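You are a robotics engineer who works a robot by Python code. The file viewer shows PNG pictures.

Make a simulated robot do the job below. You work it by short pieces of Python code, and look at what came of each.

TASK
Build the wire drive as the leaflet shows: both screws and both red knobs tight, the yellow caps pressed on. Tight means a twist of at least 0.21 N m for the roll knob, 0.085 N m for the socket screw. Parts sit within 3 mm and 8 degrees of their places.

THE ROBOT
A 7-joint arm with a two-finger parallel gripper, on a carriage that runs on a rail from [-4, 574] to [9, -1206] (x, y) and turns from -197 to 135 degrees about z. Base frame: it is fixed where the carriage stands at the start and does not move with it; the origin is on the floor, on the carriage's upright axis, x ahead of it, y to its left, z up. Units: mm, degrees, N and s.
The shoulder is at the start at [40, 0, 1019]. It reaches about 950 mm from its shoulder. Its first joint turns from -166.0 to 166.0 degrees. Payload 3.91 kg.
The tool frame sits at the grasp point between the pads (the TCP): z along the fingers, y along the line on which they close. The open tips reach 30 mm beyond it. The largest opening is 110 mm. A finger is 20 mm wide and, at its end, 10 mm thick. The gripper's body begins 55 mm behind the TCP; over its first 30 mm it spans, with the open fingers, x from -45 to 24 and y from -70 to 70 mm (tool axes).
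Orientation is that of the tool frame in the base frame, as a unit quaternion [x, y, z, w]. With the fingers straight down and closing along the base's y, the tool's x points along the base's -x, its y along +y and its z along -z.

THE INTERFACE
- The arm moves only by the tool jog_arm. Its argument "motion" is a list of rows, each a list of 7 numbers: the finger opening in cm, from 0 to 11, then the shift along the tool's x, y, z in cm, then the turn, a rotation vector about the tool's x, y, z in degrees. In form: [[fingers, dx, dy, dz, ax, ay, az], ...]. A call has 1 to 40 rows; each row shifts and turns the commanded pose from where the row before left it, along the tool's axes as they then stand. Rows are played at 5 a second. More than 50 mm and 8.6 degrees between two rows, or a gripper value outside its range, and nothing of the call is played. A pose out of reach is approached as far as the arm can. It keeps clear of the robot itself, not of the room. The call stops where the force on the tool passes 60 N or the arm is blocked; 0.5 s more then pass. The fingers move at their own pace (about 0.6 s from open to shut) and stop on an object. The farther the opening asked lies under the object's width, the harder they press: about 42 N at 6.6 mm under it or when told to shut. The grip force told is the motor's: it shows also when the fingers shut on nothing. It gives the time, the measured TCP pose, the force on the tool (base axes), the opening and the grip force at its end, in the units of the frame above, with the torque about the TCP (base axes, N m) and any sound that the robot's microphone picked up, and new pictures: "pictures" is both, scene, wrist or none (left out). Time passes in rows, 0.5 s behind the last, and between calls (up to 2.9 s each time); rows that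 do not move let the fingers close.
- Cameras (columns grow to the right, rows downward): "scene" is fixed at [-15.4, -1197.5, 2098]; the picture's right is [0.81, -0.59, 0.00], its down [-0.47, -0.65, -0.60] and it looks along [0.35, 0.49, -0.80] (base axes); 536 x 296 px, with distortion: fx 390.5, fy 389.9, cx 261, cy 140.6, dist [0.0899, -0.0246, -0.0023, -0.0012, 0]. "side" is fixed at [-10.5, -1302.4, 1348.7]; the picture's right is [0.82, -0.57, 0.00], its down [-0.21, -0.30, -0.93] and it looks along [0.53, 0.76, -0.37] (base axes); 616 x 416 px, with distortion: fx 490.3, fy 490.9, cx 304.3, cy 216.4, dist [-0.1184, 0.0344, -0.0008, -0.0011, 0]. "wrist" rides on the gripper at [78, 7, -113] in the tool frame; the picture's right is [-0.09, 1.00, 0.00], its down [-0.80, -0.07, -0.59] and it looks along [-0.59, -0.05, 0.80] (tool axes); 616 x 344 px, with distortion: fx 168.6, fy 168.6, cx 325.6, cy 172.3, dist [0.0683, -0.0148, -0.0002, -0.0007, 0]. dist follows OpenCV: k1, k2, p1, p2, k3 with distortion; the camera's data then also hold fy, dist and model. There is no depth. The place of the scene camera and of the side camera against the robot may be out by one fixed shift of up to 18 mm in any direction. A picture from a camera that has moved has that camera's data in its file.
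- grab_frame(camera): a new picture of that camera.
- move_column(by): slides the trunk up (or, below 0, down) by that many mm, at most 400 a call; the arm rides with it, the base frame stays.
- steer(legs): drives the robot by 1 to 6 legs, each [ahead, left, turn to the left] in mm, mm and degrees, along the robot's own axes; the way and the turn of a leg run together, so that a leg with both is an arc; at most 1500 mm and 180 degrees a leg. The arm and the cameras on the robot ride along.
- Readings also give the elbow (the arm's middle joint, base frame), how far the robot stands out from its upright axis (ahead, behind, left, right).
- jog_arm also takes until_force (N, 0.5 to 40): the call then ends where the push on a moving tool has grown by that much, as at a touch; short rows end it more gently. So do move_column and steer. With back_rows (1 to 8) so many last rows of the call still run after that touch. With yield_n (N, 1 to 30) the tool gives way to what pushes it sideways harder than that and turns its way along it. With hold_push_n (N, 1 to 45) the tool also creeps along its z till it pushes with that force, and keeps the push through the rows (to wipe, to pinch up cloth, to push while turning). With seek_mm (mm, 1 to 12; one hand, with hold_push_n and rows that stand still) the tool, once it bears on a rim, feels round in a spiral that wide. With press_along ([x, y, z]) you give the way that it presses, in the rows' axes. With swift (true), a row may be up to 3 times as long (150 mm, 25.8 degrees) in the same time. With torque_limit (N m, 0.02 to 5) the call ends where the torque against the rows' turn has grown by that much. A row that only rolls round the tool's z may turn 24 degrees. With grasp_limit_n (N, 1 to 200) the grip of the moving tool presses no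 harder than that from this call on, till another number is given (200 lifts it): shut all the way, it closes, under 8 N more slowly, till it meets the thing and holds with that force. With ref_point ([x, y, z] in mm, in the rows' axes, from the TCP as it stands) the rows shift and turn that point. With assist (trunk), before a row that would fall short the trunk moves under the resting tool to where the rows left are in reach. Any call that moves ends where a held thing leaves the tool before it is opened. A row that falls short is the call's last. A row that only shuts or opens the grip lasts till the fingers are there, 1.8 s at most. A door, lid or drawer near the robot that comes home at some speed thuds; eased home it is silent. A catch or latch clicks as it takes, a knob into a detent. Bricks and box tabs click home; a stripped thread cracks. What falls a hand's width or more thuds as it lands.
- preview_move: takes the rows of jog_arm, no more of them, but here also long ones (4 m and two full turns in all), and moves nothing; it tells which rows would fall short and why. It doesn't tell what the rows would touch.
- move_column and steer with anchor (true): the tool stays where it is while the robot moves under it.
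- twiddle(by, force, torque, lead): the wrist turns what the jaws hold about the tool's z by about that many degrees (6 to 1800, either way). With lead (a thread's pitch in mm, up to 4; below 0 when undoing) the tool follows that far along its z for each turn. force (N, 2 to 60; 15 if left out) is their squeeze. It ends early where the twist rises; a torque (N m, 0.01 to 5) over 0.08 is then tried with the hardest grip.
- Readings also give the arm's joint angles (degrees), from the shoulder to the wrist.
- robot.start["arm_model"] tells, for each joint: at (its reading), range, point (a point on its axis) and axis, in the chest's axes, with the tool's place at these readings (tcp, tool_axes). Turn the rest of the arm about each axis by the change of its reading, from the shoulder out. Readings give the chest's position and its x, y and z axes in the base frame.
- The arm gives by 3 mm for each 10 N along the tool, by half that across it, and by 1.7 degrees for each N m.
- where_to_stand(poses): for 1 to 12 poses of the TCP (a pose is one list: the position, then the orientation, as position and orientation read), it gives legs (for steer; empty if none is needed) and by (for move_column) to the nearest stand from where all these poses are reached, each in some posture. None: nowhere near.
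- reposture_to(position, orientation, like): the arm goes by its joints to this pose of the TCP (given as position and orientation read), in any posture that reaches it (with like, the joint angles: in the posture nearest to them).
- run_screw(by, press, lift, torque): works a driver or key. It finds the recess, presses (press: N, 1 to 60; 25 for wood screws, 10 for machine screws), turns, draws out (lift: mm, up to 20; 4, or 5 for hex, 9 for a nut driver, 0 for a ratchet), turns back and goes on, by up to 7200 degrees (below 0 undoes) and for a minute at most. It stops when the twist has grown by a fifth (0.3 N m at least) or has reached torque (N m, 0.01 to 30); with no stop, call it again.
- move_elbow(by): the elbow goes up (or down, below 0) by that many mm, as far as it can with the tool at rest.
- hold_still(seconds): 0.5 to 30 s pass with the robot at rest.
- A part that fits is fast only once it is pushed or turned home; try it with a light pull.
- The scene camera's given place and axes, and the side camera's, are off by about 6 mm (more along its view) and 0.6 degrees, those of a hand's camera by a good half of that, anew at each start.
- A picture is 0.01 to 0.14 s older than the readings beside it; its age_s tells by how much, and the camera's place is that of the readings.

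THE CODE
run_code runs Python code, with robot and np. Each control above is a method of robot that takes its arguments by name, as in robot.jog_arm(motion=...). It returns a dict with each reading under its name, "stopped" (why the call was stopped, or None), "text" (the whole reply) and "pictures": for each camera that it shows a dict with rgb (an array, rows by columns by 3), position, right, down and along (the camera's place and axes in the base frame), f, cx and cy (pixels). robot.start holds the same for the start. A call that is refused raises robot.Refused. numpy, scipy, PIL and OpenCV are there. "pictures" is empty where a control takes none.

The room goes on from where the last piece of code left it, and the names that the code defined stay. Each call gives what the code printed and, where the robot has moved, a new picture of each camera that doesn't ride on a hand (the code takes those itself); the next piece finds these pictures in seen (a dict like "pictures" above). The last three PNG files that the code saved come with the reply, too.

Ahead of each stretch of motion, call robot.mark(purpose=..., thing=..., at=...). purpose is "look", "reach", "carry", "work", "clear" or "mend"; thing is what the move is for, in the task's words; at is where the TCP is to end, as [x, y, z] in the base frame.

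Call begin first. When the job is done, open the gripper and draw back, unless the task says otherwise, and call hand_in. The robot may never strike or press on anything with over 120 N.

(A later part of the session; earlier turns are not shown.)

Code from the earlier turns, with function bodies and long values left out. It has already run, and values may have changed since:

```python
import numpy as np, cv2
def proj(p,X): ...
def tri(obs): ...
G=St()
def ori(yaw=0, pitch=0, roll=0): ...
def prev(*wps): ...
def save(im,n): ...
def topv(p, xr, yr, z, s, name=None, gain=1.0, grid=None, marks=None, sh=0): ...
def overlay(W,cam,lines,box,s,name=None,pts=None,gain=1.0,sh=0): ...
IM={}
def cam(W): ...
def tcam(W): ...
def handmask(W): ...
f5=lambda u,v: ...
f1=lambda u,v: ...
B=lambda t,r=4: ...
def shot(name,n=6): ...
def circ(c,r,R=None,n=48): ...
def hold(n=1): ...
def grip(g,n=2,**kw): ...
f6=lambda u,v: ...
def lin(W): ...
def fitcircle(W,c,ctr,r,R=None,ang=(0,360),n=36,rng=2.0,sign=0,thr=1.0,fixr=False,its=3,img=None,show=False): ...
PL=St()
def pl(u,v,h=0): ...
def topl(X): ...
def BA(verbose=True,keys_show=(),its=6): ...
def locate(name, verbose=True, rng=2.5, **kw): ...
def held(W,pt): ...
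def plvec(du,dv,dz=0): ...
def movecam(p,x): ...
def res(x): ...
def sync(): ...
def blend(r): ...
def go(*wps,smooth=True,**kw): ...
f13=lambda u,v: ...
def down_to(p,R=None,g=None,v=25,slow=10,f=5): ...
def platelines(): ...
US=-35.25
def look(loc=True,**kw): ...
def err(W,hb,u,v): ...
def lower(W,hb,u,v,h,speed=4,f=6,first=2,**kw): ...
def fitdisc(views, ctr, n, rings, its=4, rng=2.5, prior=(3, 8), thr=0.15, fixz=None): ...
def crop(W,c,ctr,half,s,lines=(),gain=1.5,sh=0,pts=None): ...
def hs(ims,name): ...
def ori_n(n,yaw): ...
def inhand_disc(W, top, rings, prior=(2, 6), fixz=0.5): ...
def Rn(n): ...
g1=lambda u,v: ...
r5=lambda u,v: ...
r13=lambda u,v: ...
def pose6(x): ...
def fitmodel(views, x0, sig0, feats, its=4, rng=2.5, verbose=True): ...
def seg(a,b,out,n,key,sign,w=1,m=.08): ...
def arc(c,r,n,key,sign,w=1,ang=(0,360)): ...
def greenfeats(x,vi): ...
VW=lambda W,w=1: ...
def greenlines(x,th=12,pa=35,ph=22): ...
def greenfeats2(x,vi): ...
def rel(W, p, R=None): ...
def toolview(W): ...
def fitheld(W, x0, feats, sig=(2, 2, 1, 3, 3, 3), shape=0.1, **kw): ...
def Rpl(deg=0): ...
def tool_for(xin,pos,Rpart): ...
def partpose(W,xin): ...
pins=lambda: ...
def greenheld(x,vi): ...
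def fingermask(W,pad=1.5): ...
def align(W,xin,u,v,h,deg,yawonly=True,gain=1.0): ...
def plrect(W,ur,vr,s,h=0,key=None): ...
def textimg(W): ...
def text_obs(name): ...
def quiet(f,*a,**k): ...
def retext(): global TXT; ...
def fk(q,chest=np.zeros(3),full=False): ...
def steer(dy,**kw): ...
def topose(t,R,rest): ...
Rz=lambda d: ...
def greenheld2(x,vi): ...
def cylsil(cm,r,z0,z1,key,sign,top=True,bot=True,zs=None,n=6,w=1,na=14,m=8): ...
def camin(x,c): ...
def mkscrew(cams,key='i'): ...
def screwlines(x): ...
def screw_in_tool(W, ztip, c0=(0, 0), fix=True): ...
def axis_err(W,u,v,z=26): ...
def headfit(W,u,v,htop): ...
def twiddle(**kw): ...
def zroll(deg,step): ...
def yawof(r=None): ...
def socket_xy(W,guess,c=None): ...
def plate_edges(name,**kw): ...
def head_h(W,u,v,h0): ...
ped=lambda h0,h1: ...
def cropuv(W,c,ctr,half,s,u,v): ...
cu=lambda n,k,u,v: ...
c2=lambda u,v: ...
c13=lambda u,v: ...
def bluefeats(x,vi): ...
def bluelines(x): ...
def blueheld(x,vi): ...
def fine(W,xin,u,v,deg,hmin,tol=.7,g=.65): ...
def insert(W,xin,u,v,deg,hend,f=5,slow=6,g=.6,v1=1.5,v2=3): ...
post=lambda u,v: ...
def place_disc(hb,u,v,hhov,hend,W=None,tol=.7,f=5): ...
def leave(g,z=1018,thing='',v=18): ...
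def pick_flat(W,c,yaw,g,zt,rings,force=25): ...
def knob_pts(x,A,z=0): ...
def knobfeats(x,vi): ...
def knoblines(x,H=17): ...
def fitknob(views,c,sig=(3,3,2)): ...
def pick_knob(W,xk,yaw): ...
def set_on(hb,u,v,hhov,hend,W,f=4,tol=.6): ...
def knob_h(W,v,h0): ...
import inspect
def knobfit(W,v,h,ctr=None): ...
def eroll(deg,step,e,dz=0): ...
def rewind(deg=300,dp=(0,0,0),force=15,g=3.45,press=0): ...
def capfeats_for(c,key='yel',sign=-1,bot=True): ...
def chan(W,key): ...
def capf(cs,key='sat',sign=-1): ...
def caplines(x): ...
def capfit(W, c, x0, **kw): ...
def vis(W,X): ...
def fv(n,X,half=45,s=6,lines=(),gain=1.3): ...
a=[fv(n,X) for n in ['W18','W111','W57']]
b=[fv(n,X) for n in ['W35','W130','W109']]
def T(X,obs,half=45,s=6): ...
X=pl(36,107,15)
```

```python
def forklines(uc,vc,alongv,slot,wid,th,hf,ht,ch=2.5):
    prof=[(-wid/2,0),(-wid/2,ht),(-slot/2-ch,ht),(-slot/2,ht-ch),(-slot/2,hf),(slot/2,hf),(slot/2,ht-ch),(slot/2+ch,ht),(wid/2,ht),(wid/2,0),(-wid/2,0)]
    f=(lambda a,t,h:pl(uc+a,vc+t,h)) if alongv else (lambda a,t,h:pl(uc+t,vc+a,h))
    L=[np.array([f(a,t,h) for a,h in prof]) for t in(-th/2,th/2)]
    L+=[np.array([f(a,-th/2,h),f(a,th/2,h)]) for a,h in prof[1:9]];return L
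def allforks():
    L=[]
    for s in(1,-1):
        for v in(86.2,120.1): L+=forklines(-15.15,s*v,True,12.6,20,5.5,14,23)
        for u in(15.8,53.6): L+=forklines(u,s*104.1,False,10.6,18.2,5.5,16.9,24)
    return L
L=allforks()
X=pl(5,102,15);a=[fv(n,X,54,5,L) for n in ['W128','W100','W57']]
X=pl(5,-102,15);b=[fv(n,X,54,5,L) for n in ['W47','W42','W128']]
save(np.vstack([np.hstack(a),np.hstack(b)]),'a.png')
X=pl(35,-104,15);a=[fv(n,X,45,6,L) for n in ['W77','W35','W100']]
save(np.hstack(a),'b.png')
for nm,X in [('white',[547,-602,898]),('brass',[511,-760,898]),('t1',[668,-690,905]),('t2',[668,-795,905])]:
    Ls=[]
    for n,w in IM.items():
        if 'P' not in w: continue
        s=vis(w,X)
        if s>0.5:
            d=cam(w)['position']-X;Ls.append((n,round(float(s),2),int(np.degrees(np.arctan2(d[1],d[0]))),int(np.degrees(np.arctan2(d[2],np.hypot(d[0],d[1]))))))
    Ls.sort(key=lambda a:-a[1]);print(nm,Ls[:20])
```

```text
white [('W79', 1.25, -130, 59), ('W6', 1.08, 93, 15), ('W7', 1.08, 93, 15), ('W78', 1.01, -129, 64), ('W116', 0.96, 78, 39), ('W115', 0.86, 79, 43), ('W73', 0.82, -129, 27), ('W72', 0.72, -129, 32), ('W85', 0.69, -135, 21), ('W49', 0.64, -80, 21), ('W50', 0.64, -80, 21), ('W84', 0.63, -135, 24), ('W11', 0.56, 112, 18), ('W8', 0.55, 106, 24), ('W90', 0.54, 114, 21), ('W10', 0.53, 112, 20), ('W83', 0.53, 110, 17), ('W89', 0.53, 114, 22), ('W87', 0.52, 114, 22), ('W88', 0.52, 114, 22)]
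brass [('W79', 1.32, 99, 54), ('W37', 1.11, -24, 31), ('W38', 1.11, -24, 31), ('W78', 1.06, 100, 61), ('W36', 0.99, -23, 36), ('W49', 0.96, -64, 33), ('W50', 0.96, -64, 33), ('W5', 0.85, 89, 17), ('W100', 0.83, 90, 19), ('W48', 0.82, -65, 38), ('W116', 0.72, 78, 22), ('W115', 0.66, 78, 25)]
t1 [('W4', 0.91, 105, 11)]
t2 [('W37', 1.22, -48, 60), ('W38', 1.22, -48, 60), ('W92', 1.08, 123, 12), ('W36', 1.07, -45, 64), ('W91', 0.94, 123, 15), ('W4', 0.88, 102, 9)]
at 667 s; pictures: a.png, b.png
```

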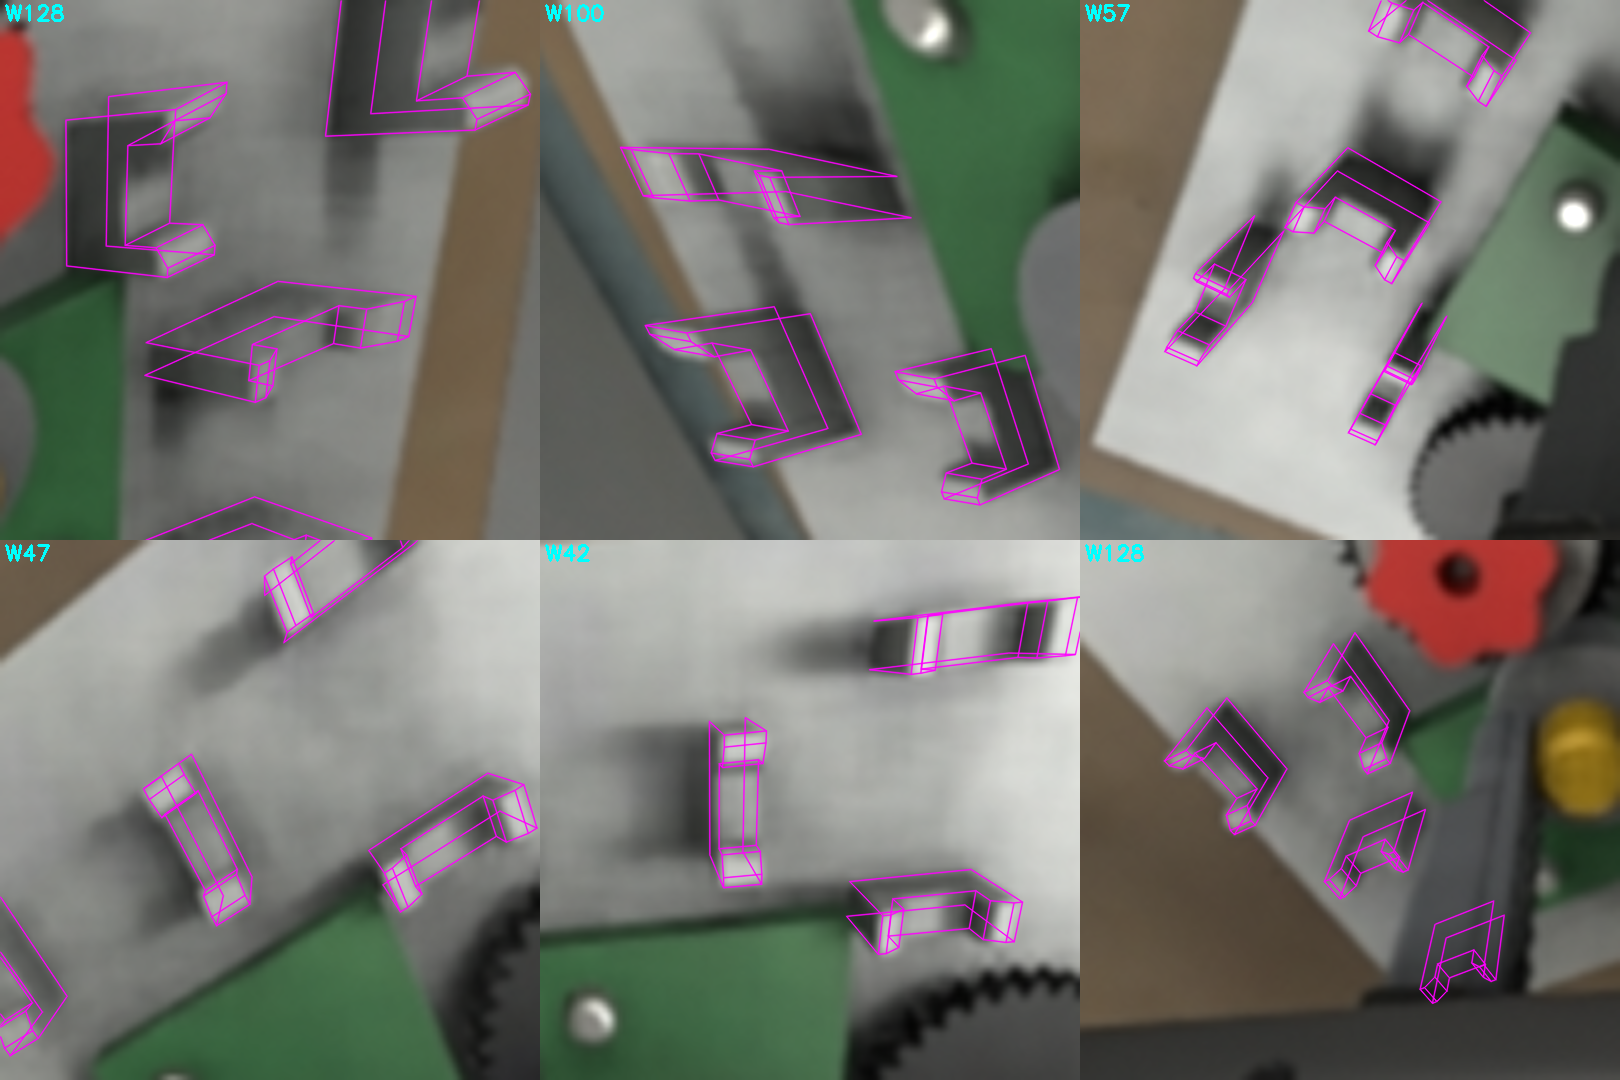

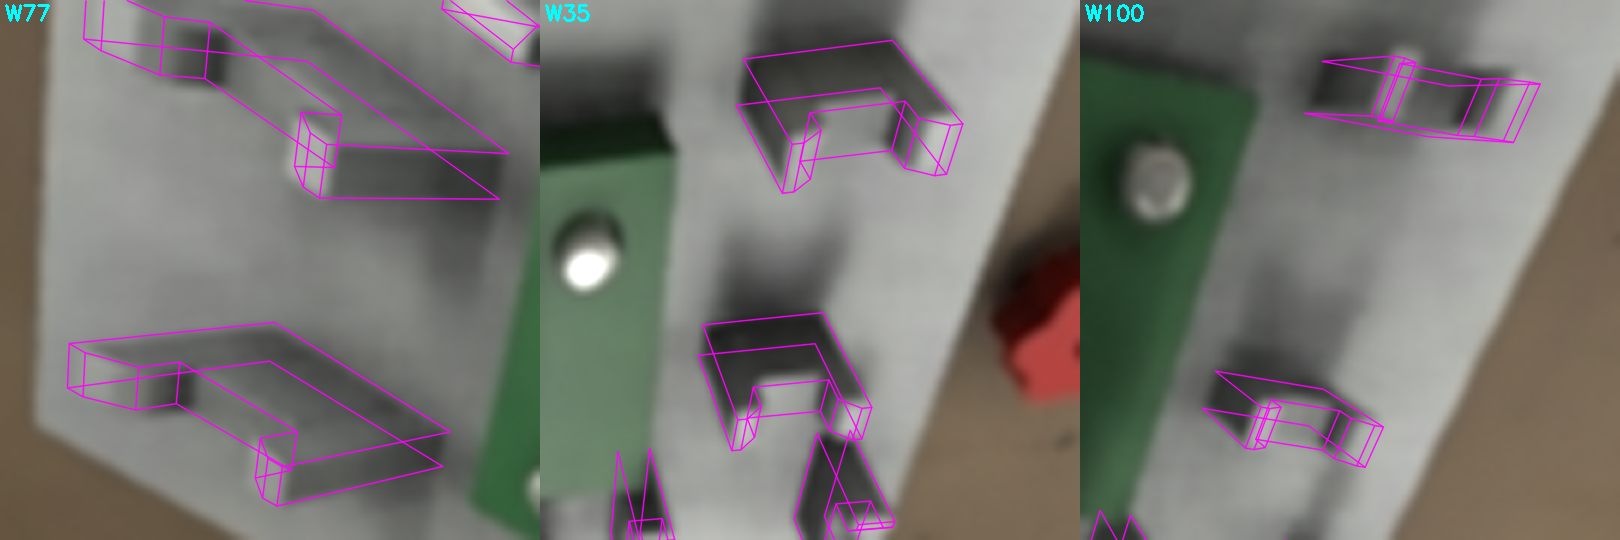

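```python
a=[fv(n,[547,-602,898],45,6) for n in ['W79','W78','W116']];b=[fv(n,[511,-760,898],45,6) for n in ['W79','W78','W37']]
save(np.vstack([np.hstack(a),np.hstack(b)]),'a.png')
a=[fv(n,[668,-795,905],70,5) for n in ['W37','W36']]
save(np.hstack(a),'b.png')
hs([topv(cam(IM['W79']),(500,590),(-640,-560),898.5,7,grid=10),topv(cam(IM['W79']),(470,560),(-805,-715),898.5,7,grid=10)],'c.png')
```

```text
at 667 s; pictures: a.png, b.png, c.png
```

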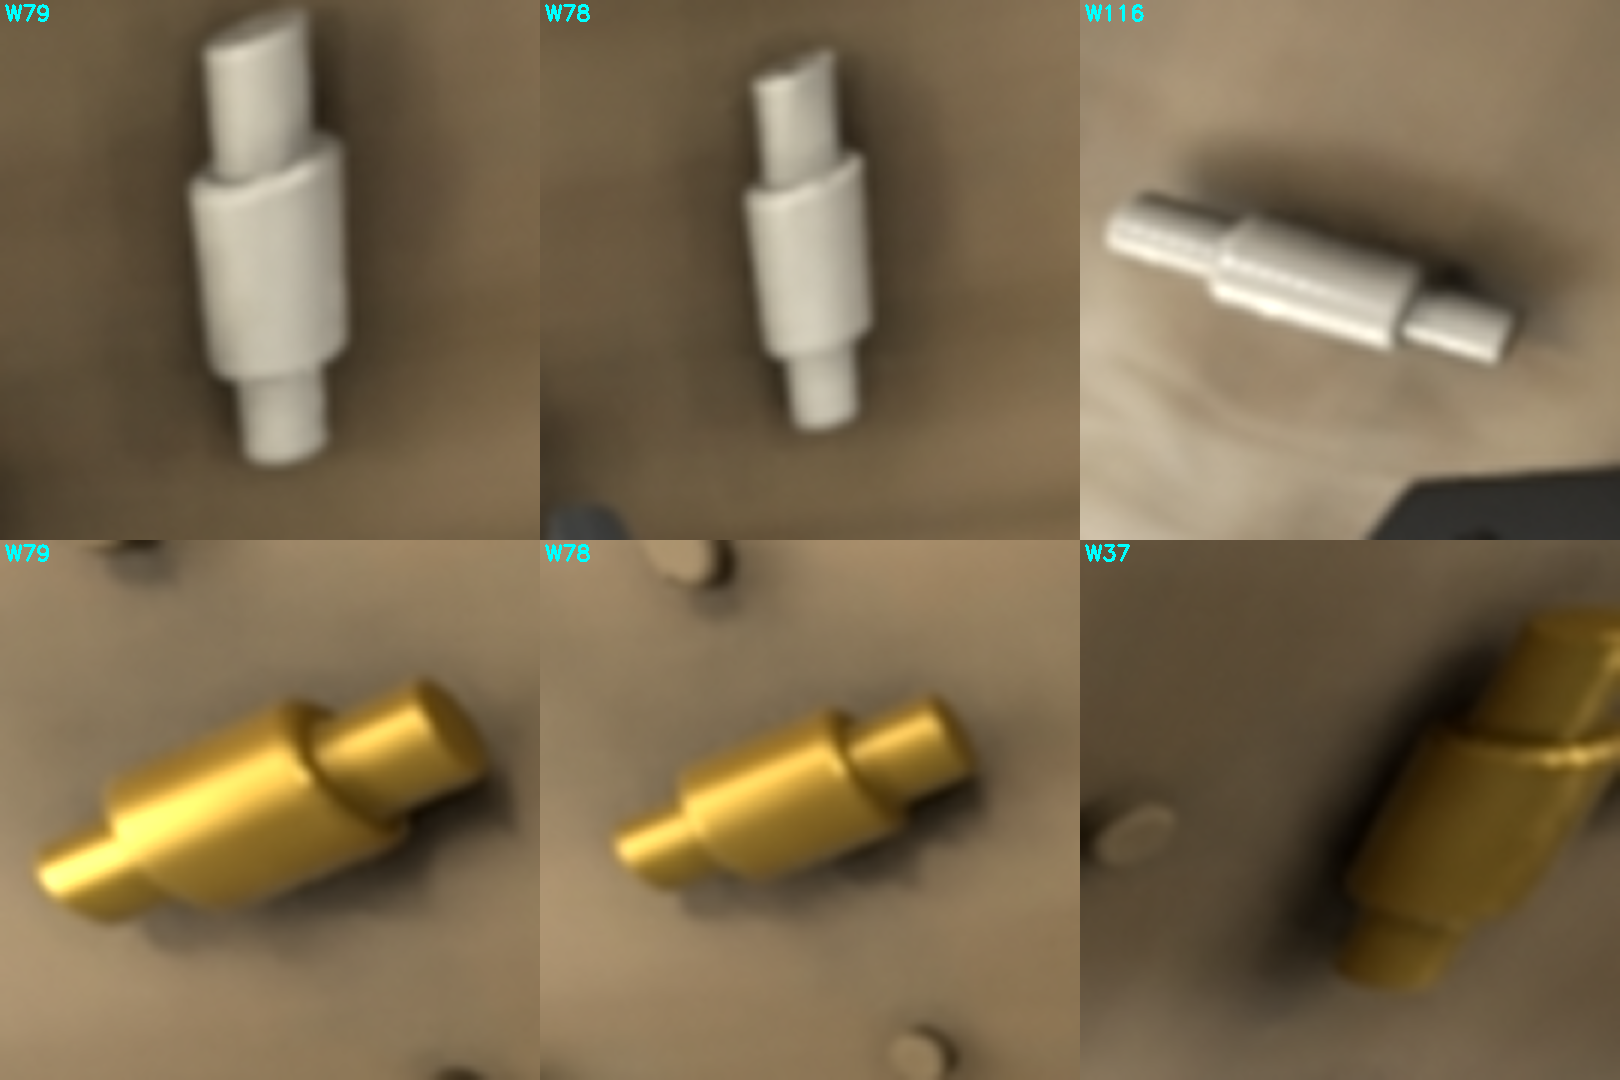

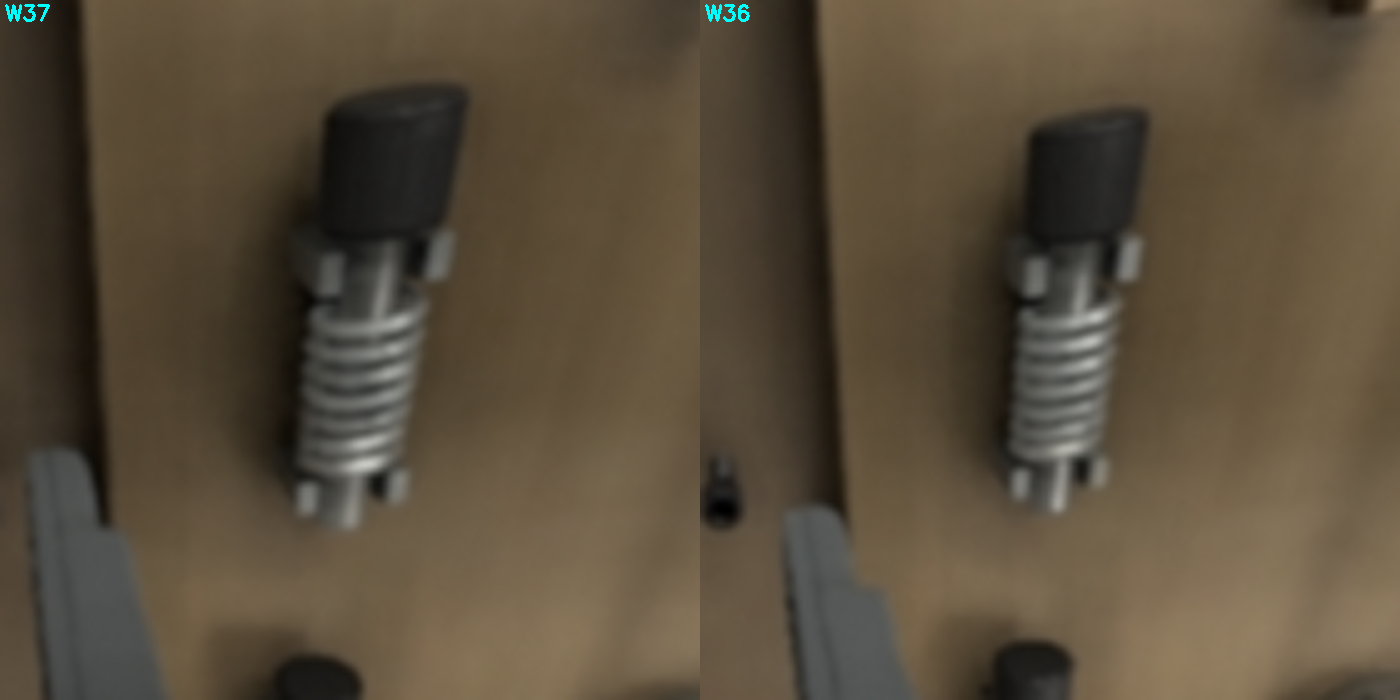

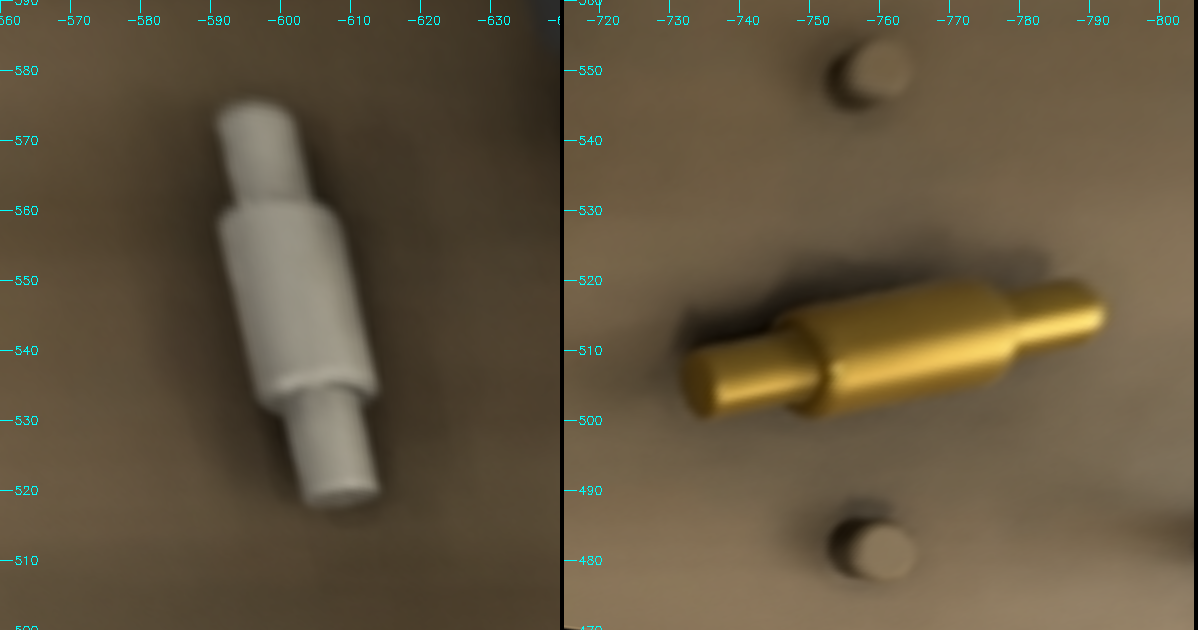

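```python
def xarc(x,r,a0,a1,n,key,sign,s,w=1,cmx=None):
    A=np.linspace(a0,a1,n);D=np.c_[0*A,np.cos(A),np.sin(A)];T=np.c_[0*A,-np.sin(A),np.cos(A)]
    return (np.array([x,0,0])+r*D,T,np.tile([s,0,0.],(n,1)),key,sign,w)
def xcyl(cm,r,x0,x1,key,sign,ends=(),n=6,na=7,w=1,m=.15,ch=.3):
    az=np.arctan2(cm[2],cm[1]);al=np.arccos(min(.999,r/np.hypot(cm[1],cm[2])));F=[]
    for sg in(-1,1):
        a=az+sg*al;o=np.array([0,np.cos(a),np.sin(a)]);F.append(seg(r*o+[x0,0,0],r*o+[x1,0,0],o,n,key,sign,w,m=m))
    for s,part,seen in ends:
        xe=(x1 if s>0 else x0)-s*ch;mid=az+(np.pi if seen else 0);half=(np.pi-al if seen else al)
        if part is None: F.append(xarc(xe,r-ch,mid-half*.6,mid+half*.6,na,key,sign,s,w))
        else:
            for sg in(-1,1): F.append(xarc(xe,r-ch,mid+sg*half*part[0],mid+sg*half*part[1],3,key,sign,s,w))
    return F
def guidef(cs,x0,key,sign):
    cm0=[camin(np.array(x0,float),c) for c in cs]
    def f(x,vi):
        cm=camin(x,cs[vi]);R1,r1,l1,l2=x[6:10];c0=cm0[vi][0]
        return xcyl(cm,R1,-l1,l1,key,sign,[(1,(.58,.75),c0>13),(-1,(.58,.75),c0<-13)])+xcyl(cm,r1,l1+3,l2,key,sign,[(1,None,c0>27)],n=4)+xcyl(cm,r1,-l2,-l1-3,key,sign,[(-1,None,c0<-27)],n=4)
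    return f
def xlines(x,segs,c):
    t,R=pose6(x);cm=camin(x,c);L=[];A=np.linspace(0,2*np.pi,37)
    for r,a,b in segs:
        for xe in(a,b): L.append(t+R.apply(np.c_[0*A+xe,r*np.cos(A),r*np.sin(A)]))
        az=np.arctan2(cm[2],cm[1]);al=np.arccos(min(.999,r/np.hypot(cm[1],cm[2])))
        for sg in(-1,1):
            o=r*np.array([0,np.cos(az+sg*al),np.sin(az+sg*al)]);L.append(t+R.apply([o+[a,0,0],o+[b,0,0]]))
    return L
gsegs=lambda x:[(x[6],-x[8],x[8]),(x[7],x[8],x[9]),(x[7],-x[9],-x[8])]
vs=[IM[n] for n in ['W79','W78']];cs=[cam(w) for w in vs]
x0=[546.5,-602.5,899.7,0,0,12,7.8,5,13,27]
xw=fitmodel([(w,c,1,None) for w,c in zip(vs,cs)],x0,[3,3,.3,.01,.1,5,.5,.5,1,1],guidef(cs,x0,'i',-1),its=5,rng=3)
x0=[510.5,-762,899.7,0,0,101,7.8,5,13,27]
xb=fitmodel([(w,c,1,None) for w,c in zip(vs,cs)],x0,[3,3,.3,.01,.1,5,.5,.5,1,1],guidef(cs,x0,'sat',-1),its=5,rng=3)
a=[fv(n,xw[:3],45,6,xlines(xw,gsegs(xw),cam(IM[n]))) for n in ['W79','W78','W116']];b=[fv(n,xb[:3],45,6,xlines(xb,gsegs(xb),cam(IM[n]))) for n in ['W79','W78','W37']]
save(np.vstack([np.hstack(a),np.hstack(b)]),'a.png')
```

```text
fit [ 543.33 -605.59  905.37    0.     -0.01   12.84    7.33    4.49   11.59   25.61] 
  sd [0.36 0.44 1.06 0.01 0.1  0.17 0.08 0.07 0.19 0.24] N 98 med 0.20
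fit [ 509.89 -760.38  899.65   -0.      0.     99.62    7.39    5.07   12.87   27.26] 
  sd [0.07 0.22 0.3  0.01 0.1  0.18 0.08 0.08 0.2  0.12] N 86 med 0.38
at 667 s; pictures: a.png
```

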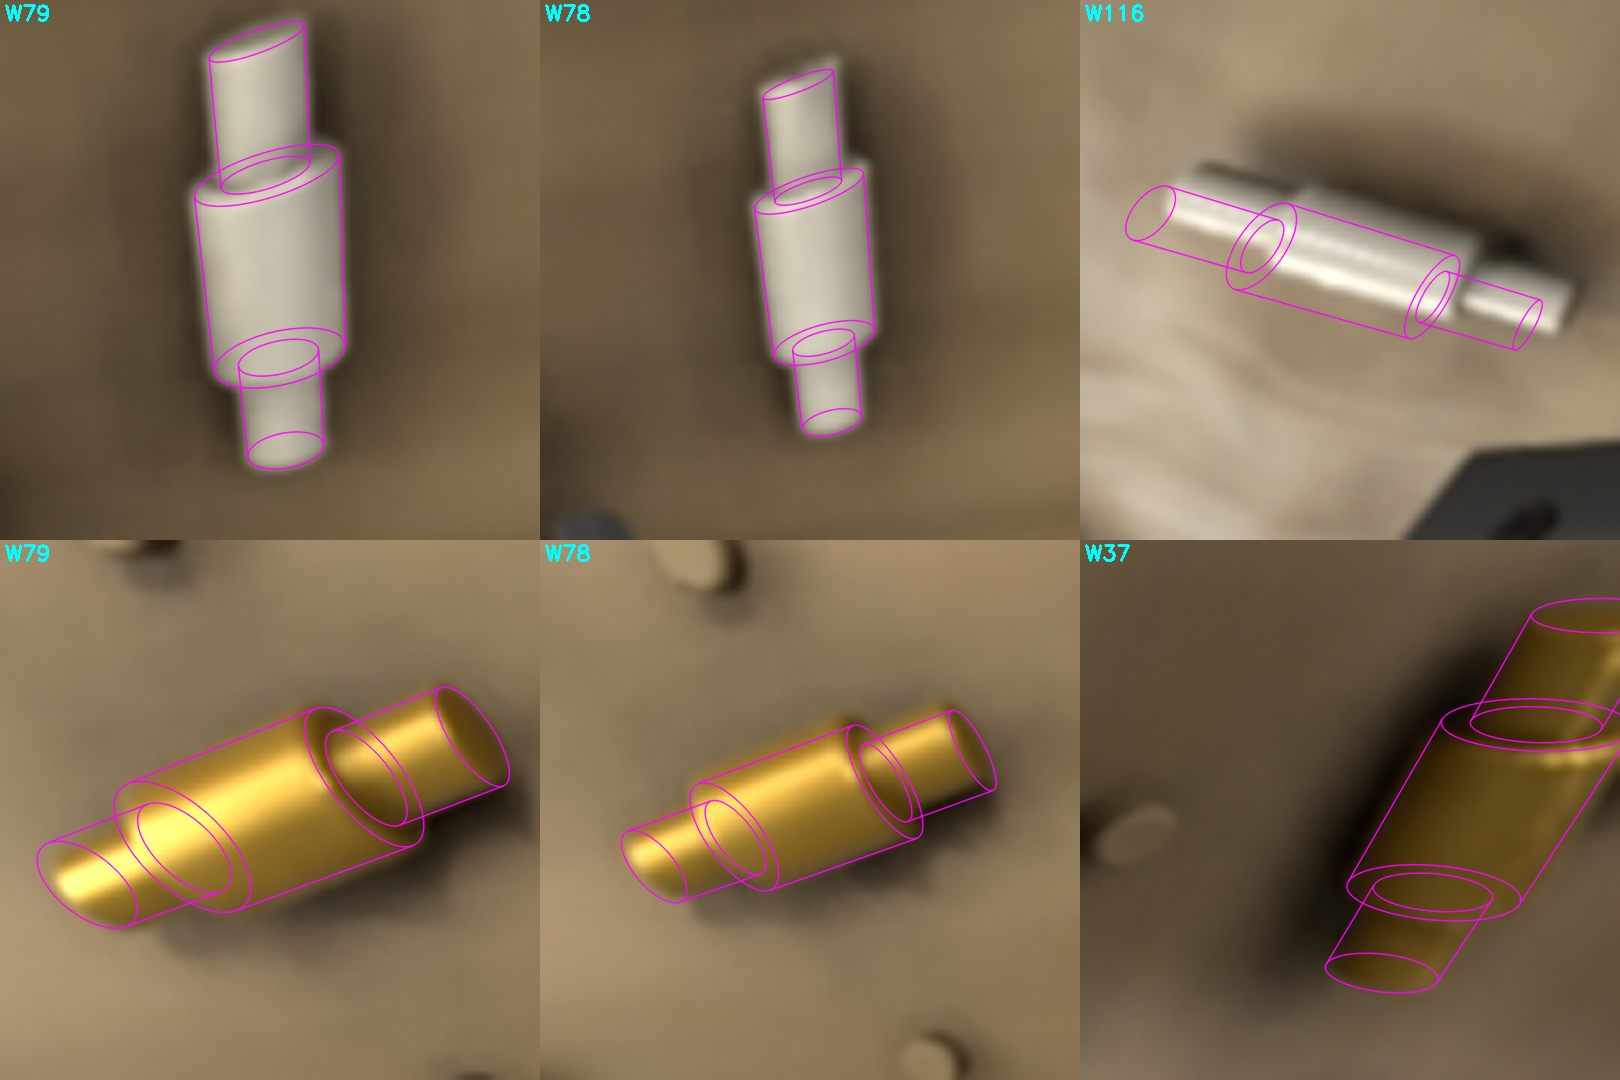

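```python
src=inspect.getsource(fitmodel)
src=src.replace("return np.r_[e,(x-x0)/sig0]","return np.r_[np.sign(e)*np.sqrt(np.log1p(e*e) if it else 2*(np.sqrt(1+e*e)-1)),(x-x0)/sig0]").replace("loss='cauchy' if it else 'soft_l1'","loss='linear'")
exec(src)
vs=[IM[n] for n in ['W79','W78','W116','W115']];cs=[cam(w) for w in vs]
x0=[546.5,-602.5,899.5,0,0,12.8,7.8,5,13,27]
xw=fitmodel([(w,c,k,None) for w,c,k in zip(vs,cs,[1,1,.3,.3])],x0,[3,3,.1,.01,.1,5,.5,.5,1,1],guidef(cs,x0,'i',-1),its=5,rng=3)
a=[fv(n,xw[:3],45,6,xlines(xw,gsegs(xw),cam(IM[n]))) for n in ['W79','W78','W116']]
save(np.hstack(a),'a.png')
```

```text
fit [ 544.7  -603.38  899.68    0.     -0.01   12.8     7.65    4.7    12.18   26.47] 
  sd [0.07 0.05 0.09 0.01 0.1  0.13 0.05 0.04 0.1  0.1 ] N 157 med 0.16
at 667 s; pictures: a.png
```

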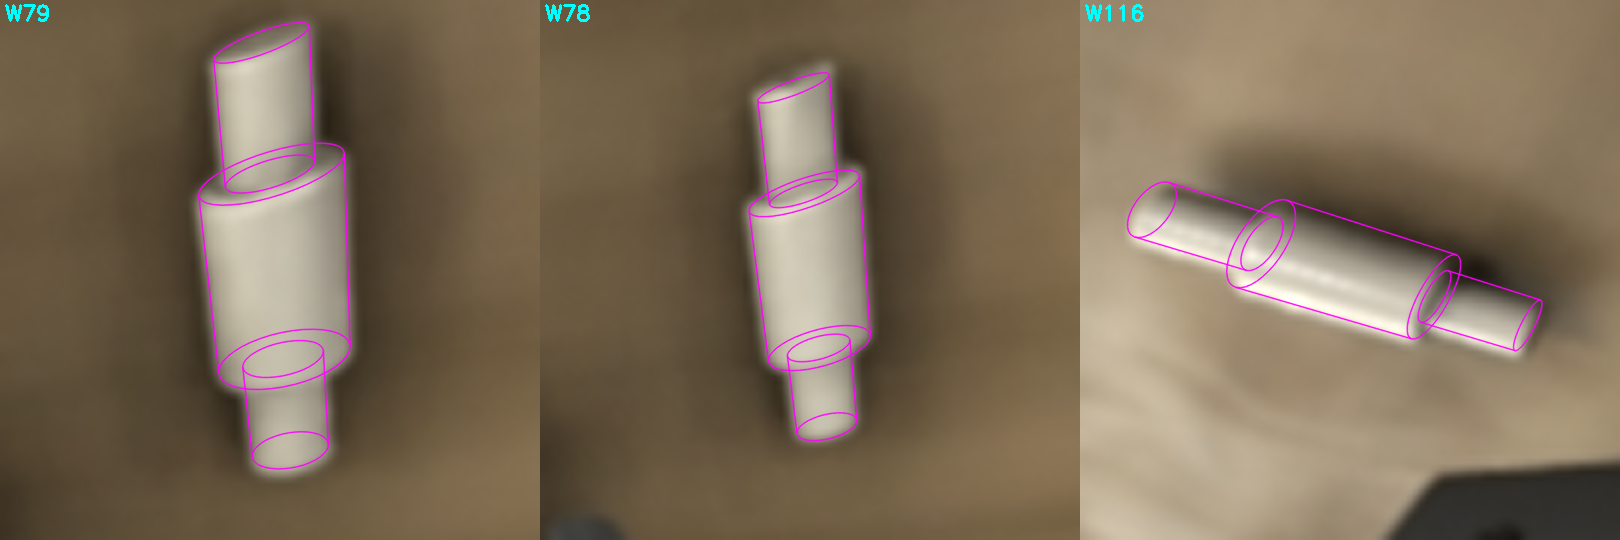

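```python
w0=leave(2.7,1030,'second yellow cap')
wps=[dict(p=[G.p[0],G.p[1],1020],v=16),dict(p=[490,-320,1038],R=ori(-12)),dict(p=[542,-588,990],R=ori(12.8),g=2.8),dict(p=[544.7,-603.3,948],R=ori(12.8),v=20)]
robot.mark(purpose='reach',thing='white guide',at=[545,-603,924])
r=go(*wps)
W=look(False);c=cam(W)
x=fitmodel([VW(W)],xw,[3,3,.1,.01,.1,3,.2,.2,.3,.3],guidef([c],xw,'i',-1),its=5,rng=3)
save(crop(W,c,x[:3],50,7,xlines(x,gsegs(x),c),gain=1.3),'a.png')
```

```text
t 667.2 pos [ 464.6 -166.4  989.4] cmd-err [-0.34  0.9  -0.33] rot-err [-0.2   0.04  0.06] F [1.2, 0.4, 0.1] T [-0.01, 0.01, 0.01] open 27.0 grip 0.0 stopped None
   J [-64.0, 29.1, -39.3, 97.4, 20.4, 61.1, 43.9] trunk [-465.0, 125.0]
   > mean force: [-0.41, -1.02, -0.51]
   > joints allow a turn about the tool's z of: [160.0, -240.0]
t 671.1 pos [ 546.5 -604.2  948.8] cmd-err [ 1.8 -0.9  0.8] rot-err [-0.13  0.1   0.06] F [-0.4, 0.1, 0.4] T [-0.01, 0.02, 0.05] open 27.0 grip 0.1 stopped None
   J [-12.1, 32.7, -38.0, 99.1, 23.2, 56.4, -46.6] trunk [-465.0, 125.0]
   > joints allow a turn about the tool's z of: [250.0, -190.0]
fit [ 547.12 -603.55  899.68    0.     -0.01   12.66    7.52    4.53   11.88   26.27] 
  sd [0.13 0.07 0.1  0.01 0.1  0.25 0.09 0.09 0.2  0.14] N 54 med 0.17
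at 671 s; pictures: scene, side, a.png
```

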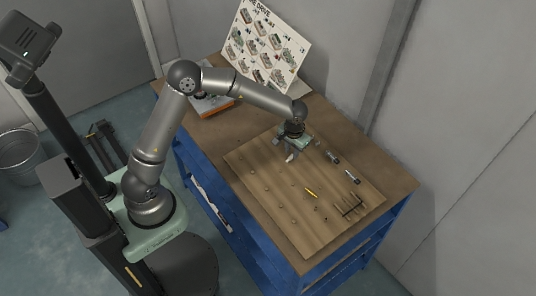

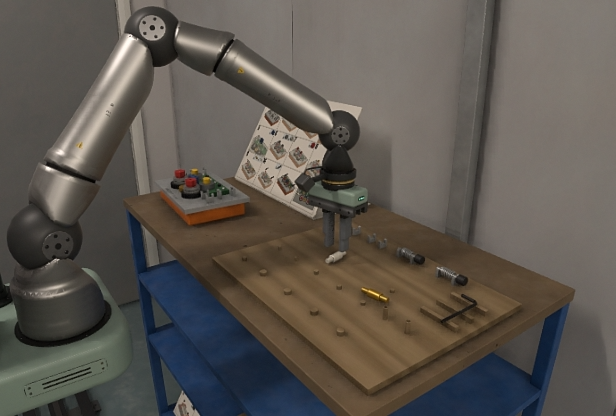

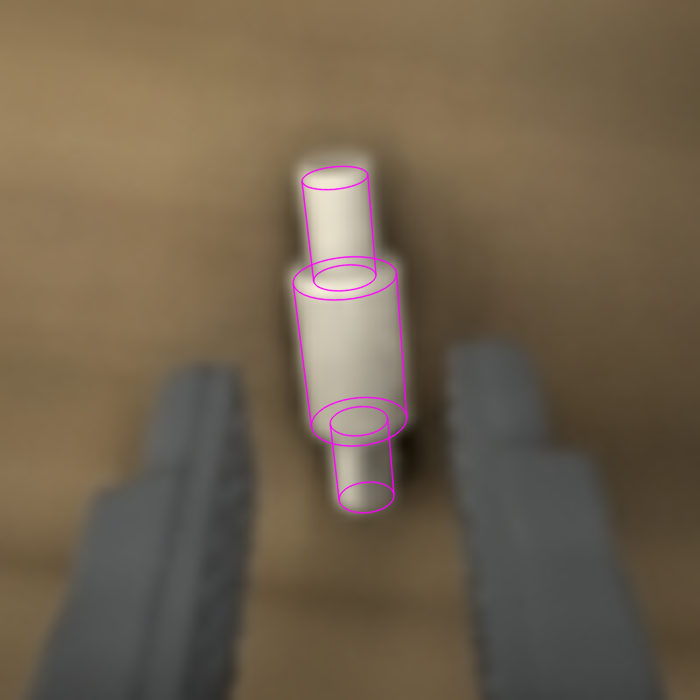

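```python
p_,R_=rel(W,[546.3,-603.7,924.8],ori(12.7));p_=G.p+(p_-G.p)*[.8,.8,1]
r=down_to(p_,R_,v=11,slow=9,g=2.7);assert not r['stopped']
r=grip(0,3,grasp_limit_n=25);W=look(False);assert 13<r['opening']<18
xin=np.r_[W['Rr'].inv().apply(np.array([546.3,-603.7,899.6])-W['P']),0,0,0,7.8,4.9,12.6,27];xin[1]=-.1;print(xin)
Wg=W
UG=-15.15;VG=103.15
Rk=ori(PL.x[3]+90);tg=pl(UG,VG,42)-Rk.apply(xin[:3])
robot.mark(purpose='carry',thing='white guide',at=[round(float(a)) for a in tg-[0,0,23]])
wps=[dict(p=G.p+[0,0,30],v=20),dict(p=[530,-480,1025],R=ori(25)),dict(p=[tg[0]+4,tg[1]-30,1032],R=Rk),dict(p=tg,R=Rk,v=20)]
prev(*wps);r=go(*wps)
W=look();err(W,xin[:3],UG,VG)
hs([crop(w,tcam(w),xin[:3],50,6,l,gain=1.2) for w,l in ((Wg,xlines(xin,gsegs(xin),tcam(Wg))),(W,()),(W,xlines(xin,gsegs(xin),tcam(W))))],'a.png')
save(cv2.resize(W['rgb'],None,fx=2,fy=2,interpolation=cv2.INTER_CUBIC),'b.png')
```

```text
t 672.7 pos [ 544.2 -604.3  924.8] cmd-err [-0.46 -0.79  1.43] rot-err [ 0.19 -0.18  0.19] F [0.3, -1.0, -0.2] T [0.0, -0.02, 0.01] open 27.0 grip 0.0 stopped None
   J [-10.8, 34.2, -36.3, 100.9, 24.9, 53.1, -48.1] trunk [-465.0, 125.0]
   > joints allow a turn about the tool's z of: [250.0, -190.0]
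t 674.1 pos [ 544.2 -604.3  924.7] cmd-err [-0.46 -0.79  1.33] rot-err [ 0.19 -0.18  0.19] F [-0.3, 0.8, 0.2] T [0.02, -0.02, 0.01] open 14.6 grip 22.8 stopped None
   J [-10.8, 34.2, -36.3, 100.9, 24.9, 53.1, -48.1] trunk [-465.0, 125.0]
   > mean force: [-0.16, -0.09, 0.15]
   > joints allow a turn about the tool's z of: [250.0, -190.0]
[-2.22 -0.1  24.91  0.    0.    0.    7.8   4.9  12.6  27.  ]
20 every row is in reach
t 678.8 pos [451.2 -19.5 994.4] cmd-err [ 0.01  0.83 -2.18] rot-err [ 0.09  0.24 -0.22] F [0.1, -0.3, -0.3] T [0.01, -0.01, -0.02] open 14.6 grip 22.1 stopped None
   J [-55.5, 37.3, -14.1, 75.8, 9.4, 68.1, -45.0] trunk [-465.0, 125.0]
   > joints allow a turn about the tool's z of: [240.0, -160.0]
W133 {(0, 1): 22, (0, -1): 19, (1, 1): 5}
   text marks 2
W133 fix [-0.07 -0.17 -0.31  0.02  0.06  0.14] med 0.04 true [451.87 -19.96 994.51] true-cmd [ 0.68  0.26 -1.77] [0.13 0.33 0.  ]
  held pt in plate frame [-14.65 103.62  39.93] off [0.5  0.47]
at 679 s; pictures: scene, side, a.png, b.png
```

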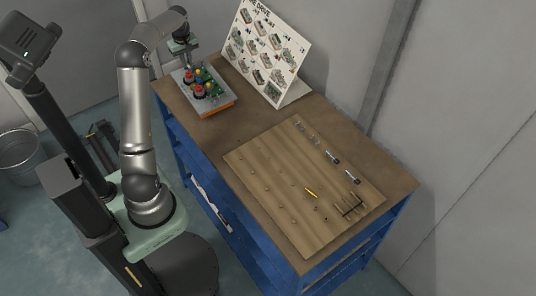

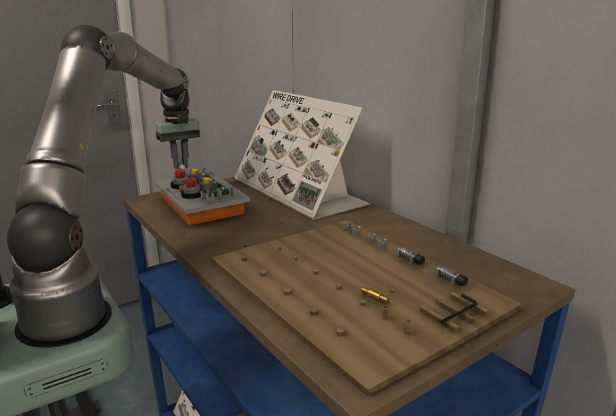

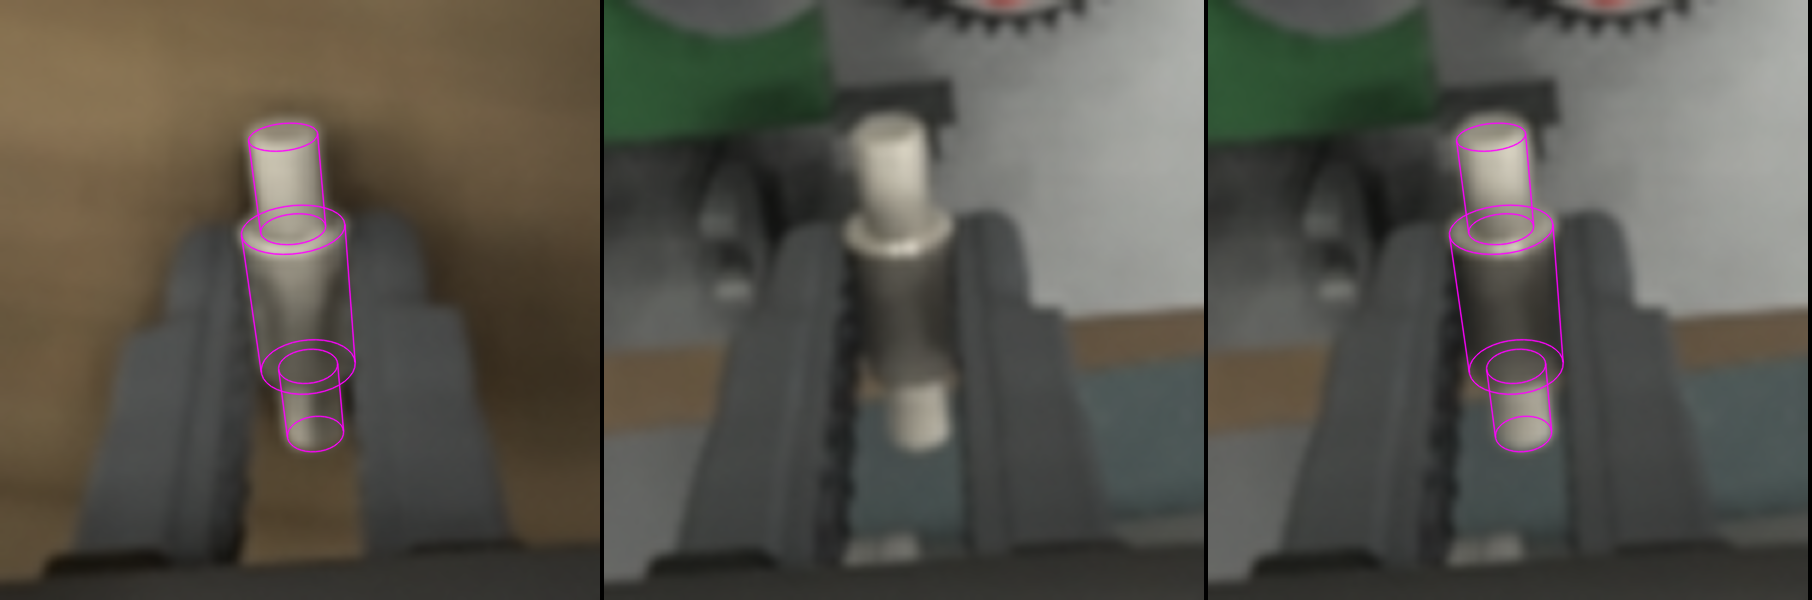

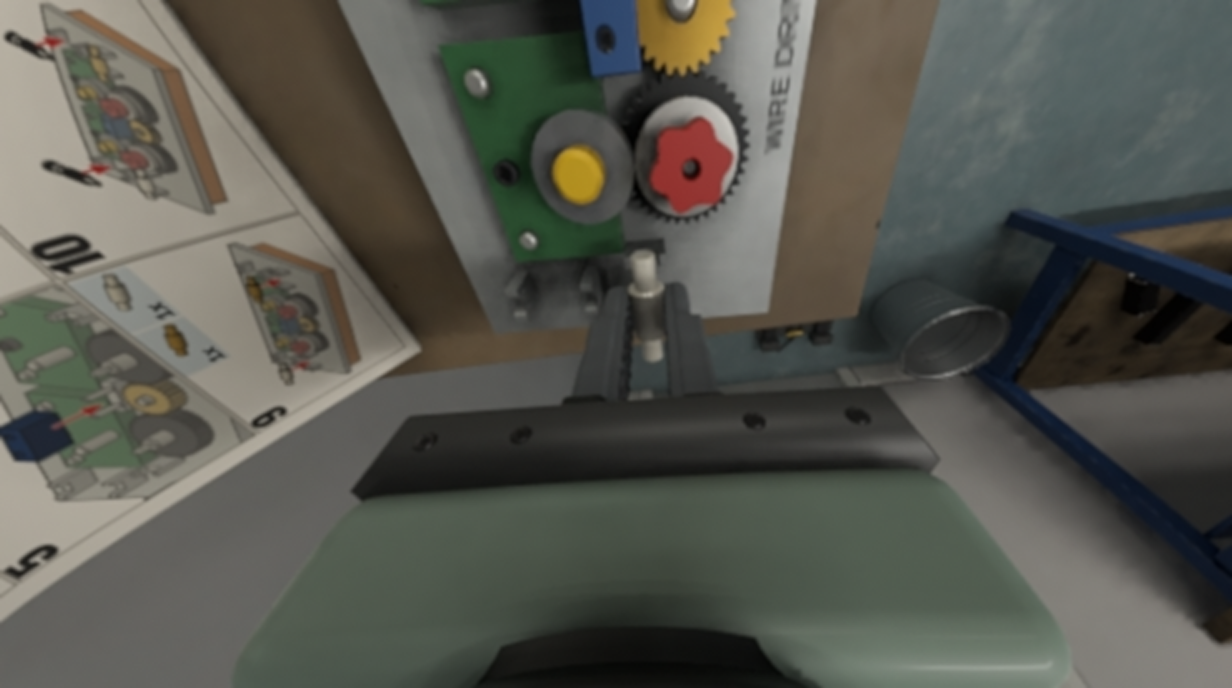

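```python
xin[0]=-2.0
L=allforks()+[circ(pl(US,45,43.1),3.3),circ(pl(6,45,38.2),8.5)]
save(overlay(W,cam(W),L,(230,50,400,190),7,gain=1.3),'a.png')
```

```text
at 679 s; pictures: a.png
```

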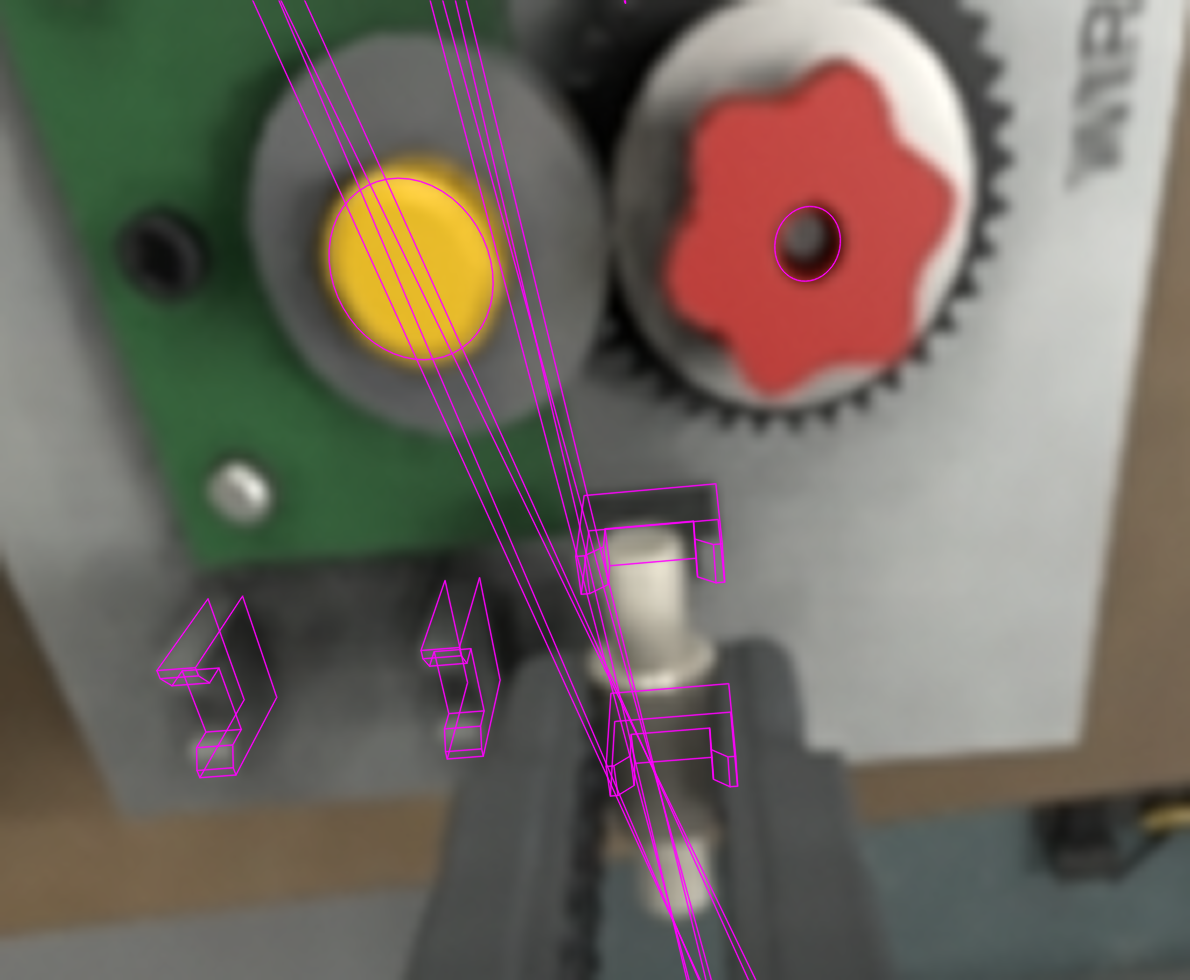

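```python
hb=xin[:3].copy()
W,r=set_on(hb,UG,VG,29.5,17.3,W,f=3.5)
hs([crop(W,tcam(W),hb,50,6,gain=1.3),crop(W,tcam(W),hb,50,6,xlines(xin,gsegs(xin),tcam(W)),gain=1.3)],'a.png')
```

```text
held pt in plate frame [-14.65 103.39  39.93] off [0.5  0.24]
t 679.8 pos [449.1 -19.6 985.3] cmd-err [-1.68  0.78 -2.05] rot-err [ 0.08  0.21 -0.19] F [0.6, -0.6, -0.2] T [-0.02, 0.02, -0.01] open 14.6 grip 22.5 stopped None
   J [-55.5, 37.4, -13.9, 77.0, 9.4, 66.8, -45.1] trunk [-465.0, 125.0]
   > joints allow a turn about the tool's z of: [240.0, -160.0]
W134 {(0, 1): 22, (0, -1): 19, (1, 1): 3}
   text marks 2
W134 fix [ 0.59 -0.63  0.04  0.01 -0.    0.21] med 0.06 true [450.19 -21.   985.69] true-cmd [-0.59 -0.62 -1.66] [0.1  0.23 0.08]
  held pt in plate frame [-16.22 102.24  31.11] off [-1.07 -0.91]
t 680.4 pos [451.5 -20.4 983.9] cmd-err [-0.01 -0.57 -1.95] rot-err [ 0.08  0.21 -0.19] F [-0.5, 0.2, 0.9] T [-0.01, -0.04, 0.03] open 14.6 grip 22.7 stopped None
   J [-55.5, 37.8, -13.9, 76.6, 9.4, 66.8, -45.0] trunk [-465.0, 125.0]
   > joints allow a turn about the tool's z of: [240.0, -160.0]
W135 {(0, 1): 22, (0, -1): 19, (1, 1): 2}
   text marks 2
W135 fix [-0.32  0.78  0.42  0.03  0.06  0.17] med 0.05 true [451.16 -19.83 984.5 ] true-cmd [-0.35  0.   -1.35] [0.1  0.28 0.04]
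  held pt in plate frame [-15.34 103.47  29.92] off [-0.19  0.32]
t 682.6 pos [450.5 -18.2 973.5] cmd-err [-1.11  1.83  0.27] rot-err [ 0.08  0.21 -0.19] F [0.0, -0.1, -0.8] T [0.02, -0.02, -0.03] open 14.6 grip 22.9 stopped None
   J [-55.3, 38.4, -13.6, 77.5, 9.5, 65.4, -45.1] trunk [-465.0, 125.0]
   > joints allow a turn about the tool's z of: [240.0, -160.0]
W136 {(0, 1): 21, (0, -1): 19, (1, 1): 2}
   text marks 1
W136 fix [ 0.21 -0.48 -0.01 -0.02  0.01  0.1 ] med 0.05 true [451.52 -19.63 972.76] true-cmd [-0.09  0.39 -0.46] [ 0.05  0.26 -0.02]
  held pt in plate frame [-14.98 103.66  18.18] off [0.17 0.51]
at 683 s; pictures: scene, side, a.png
```

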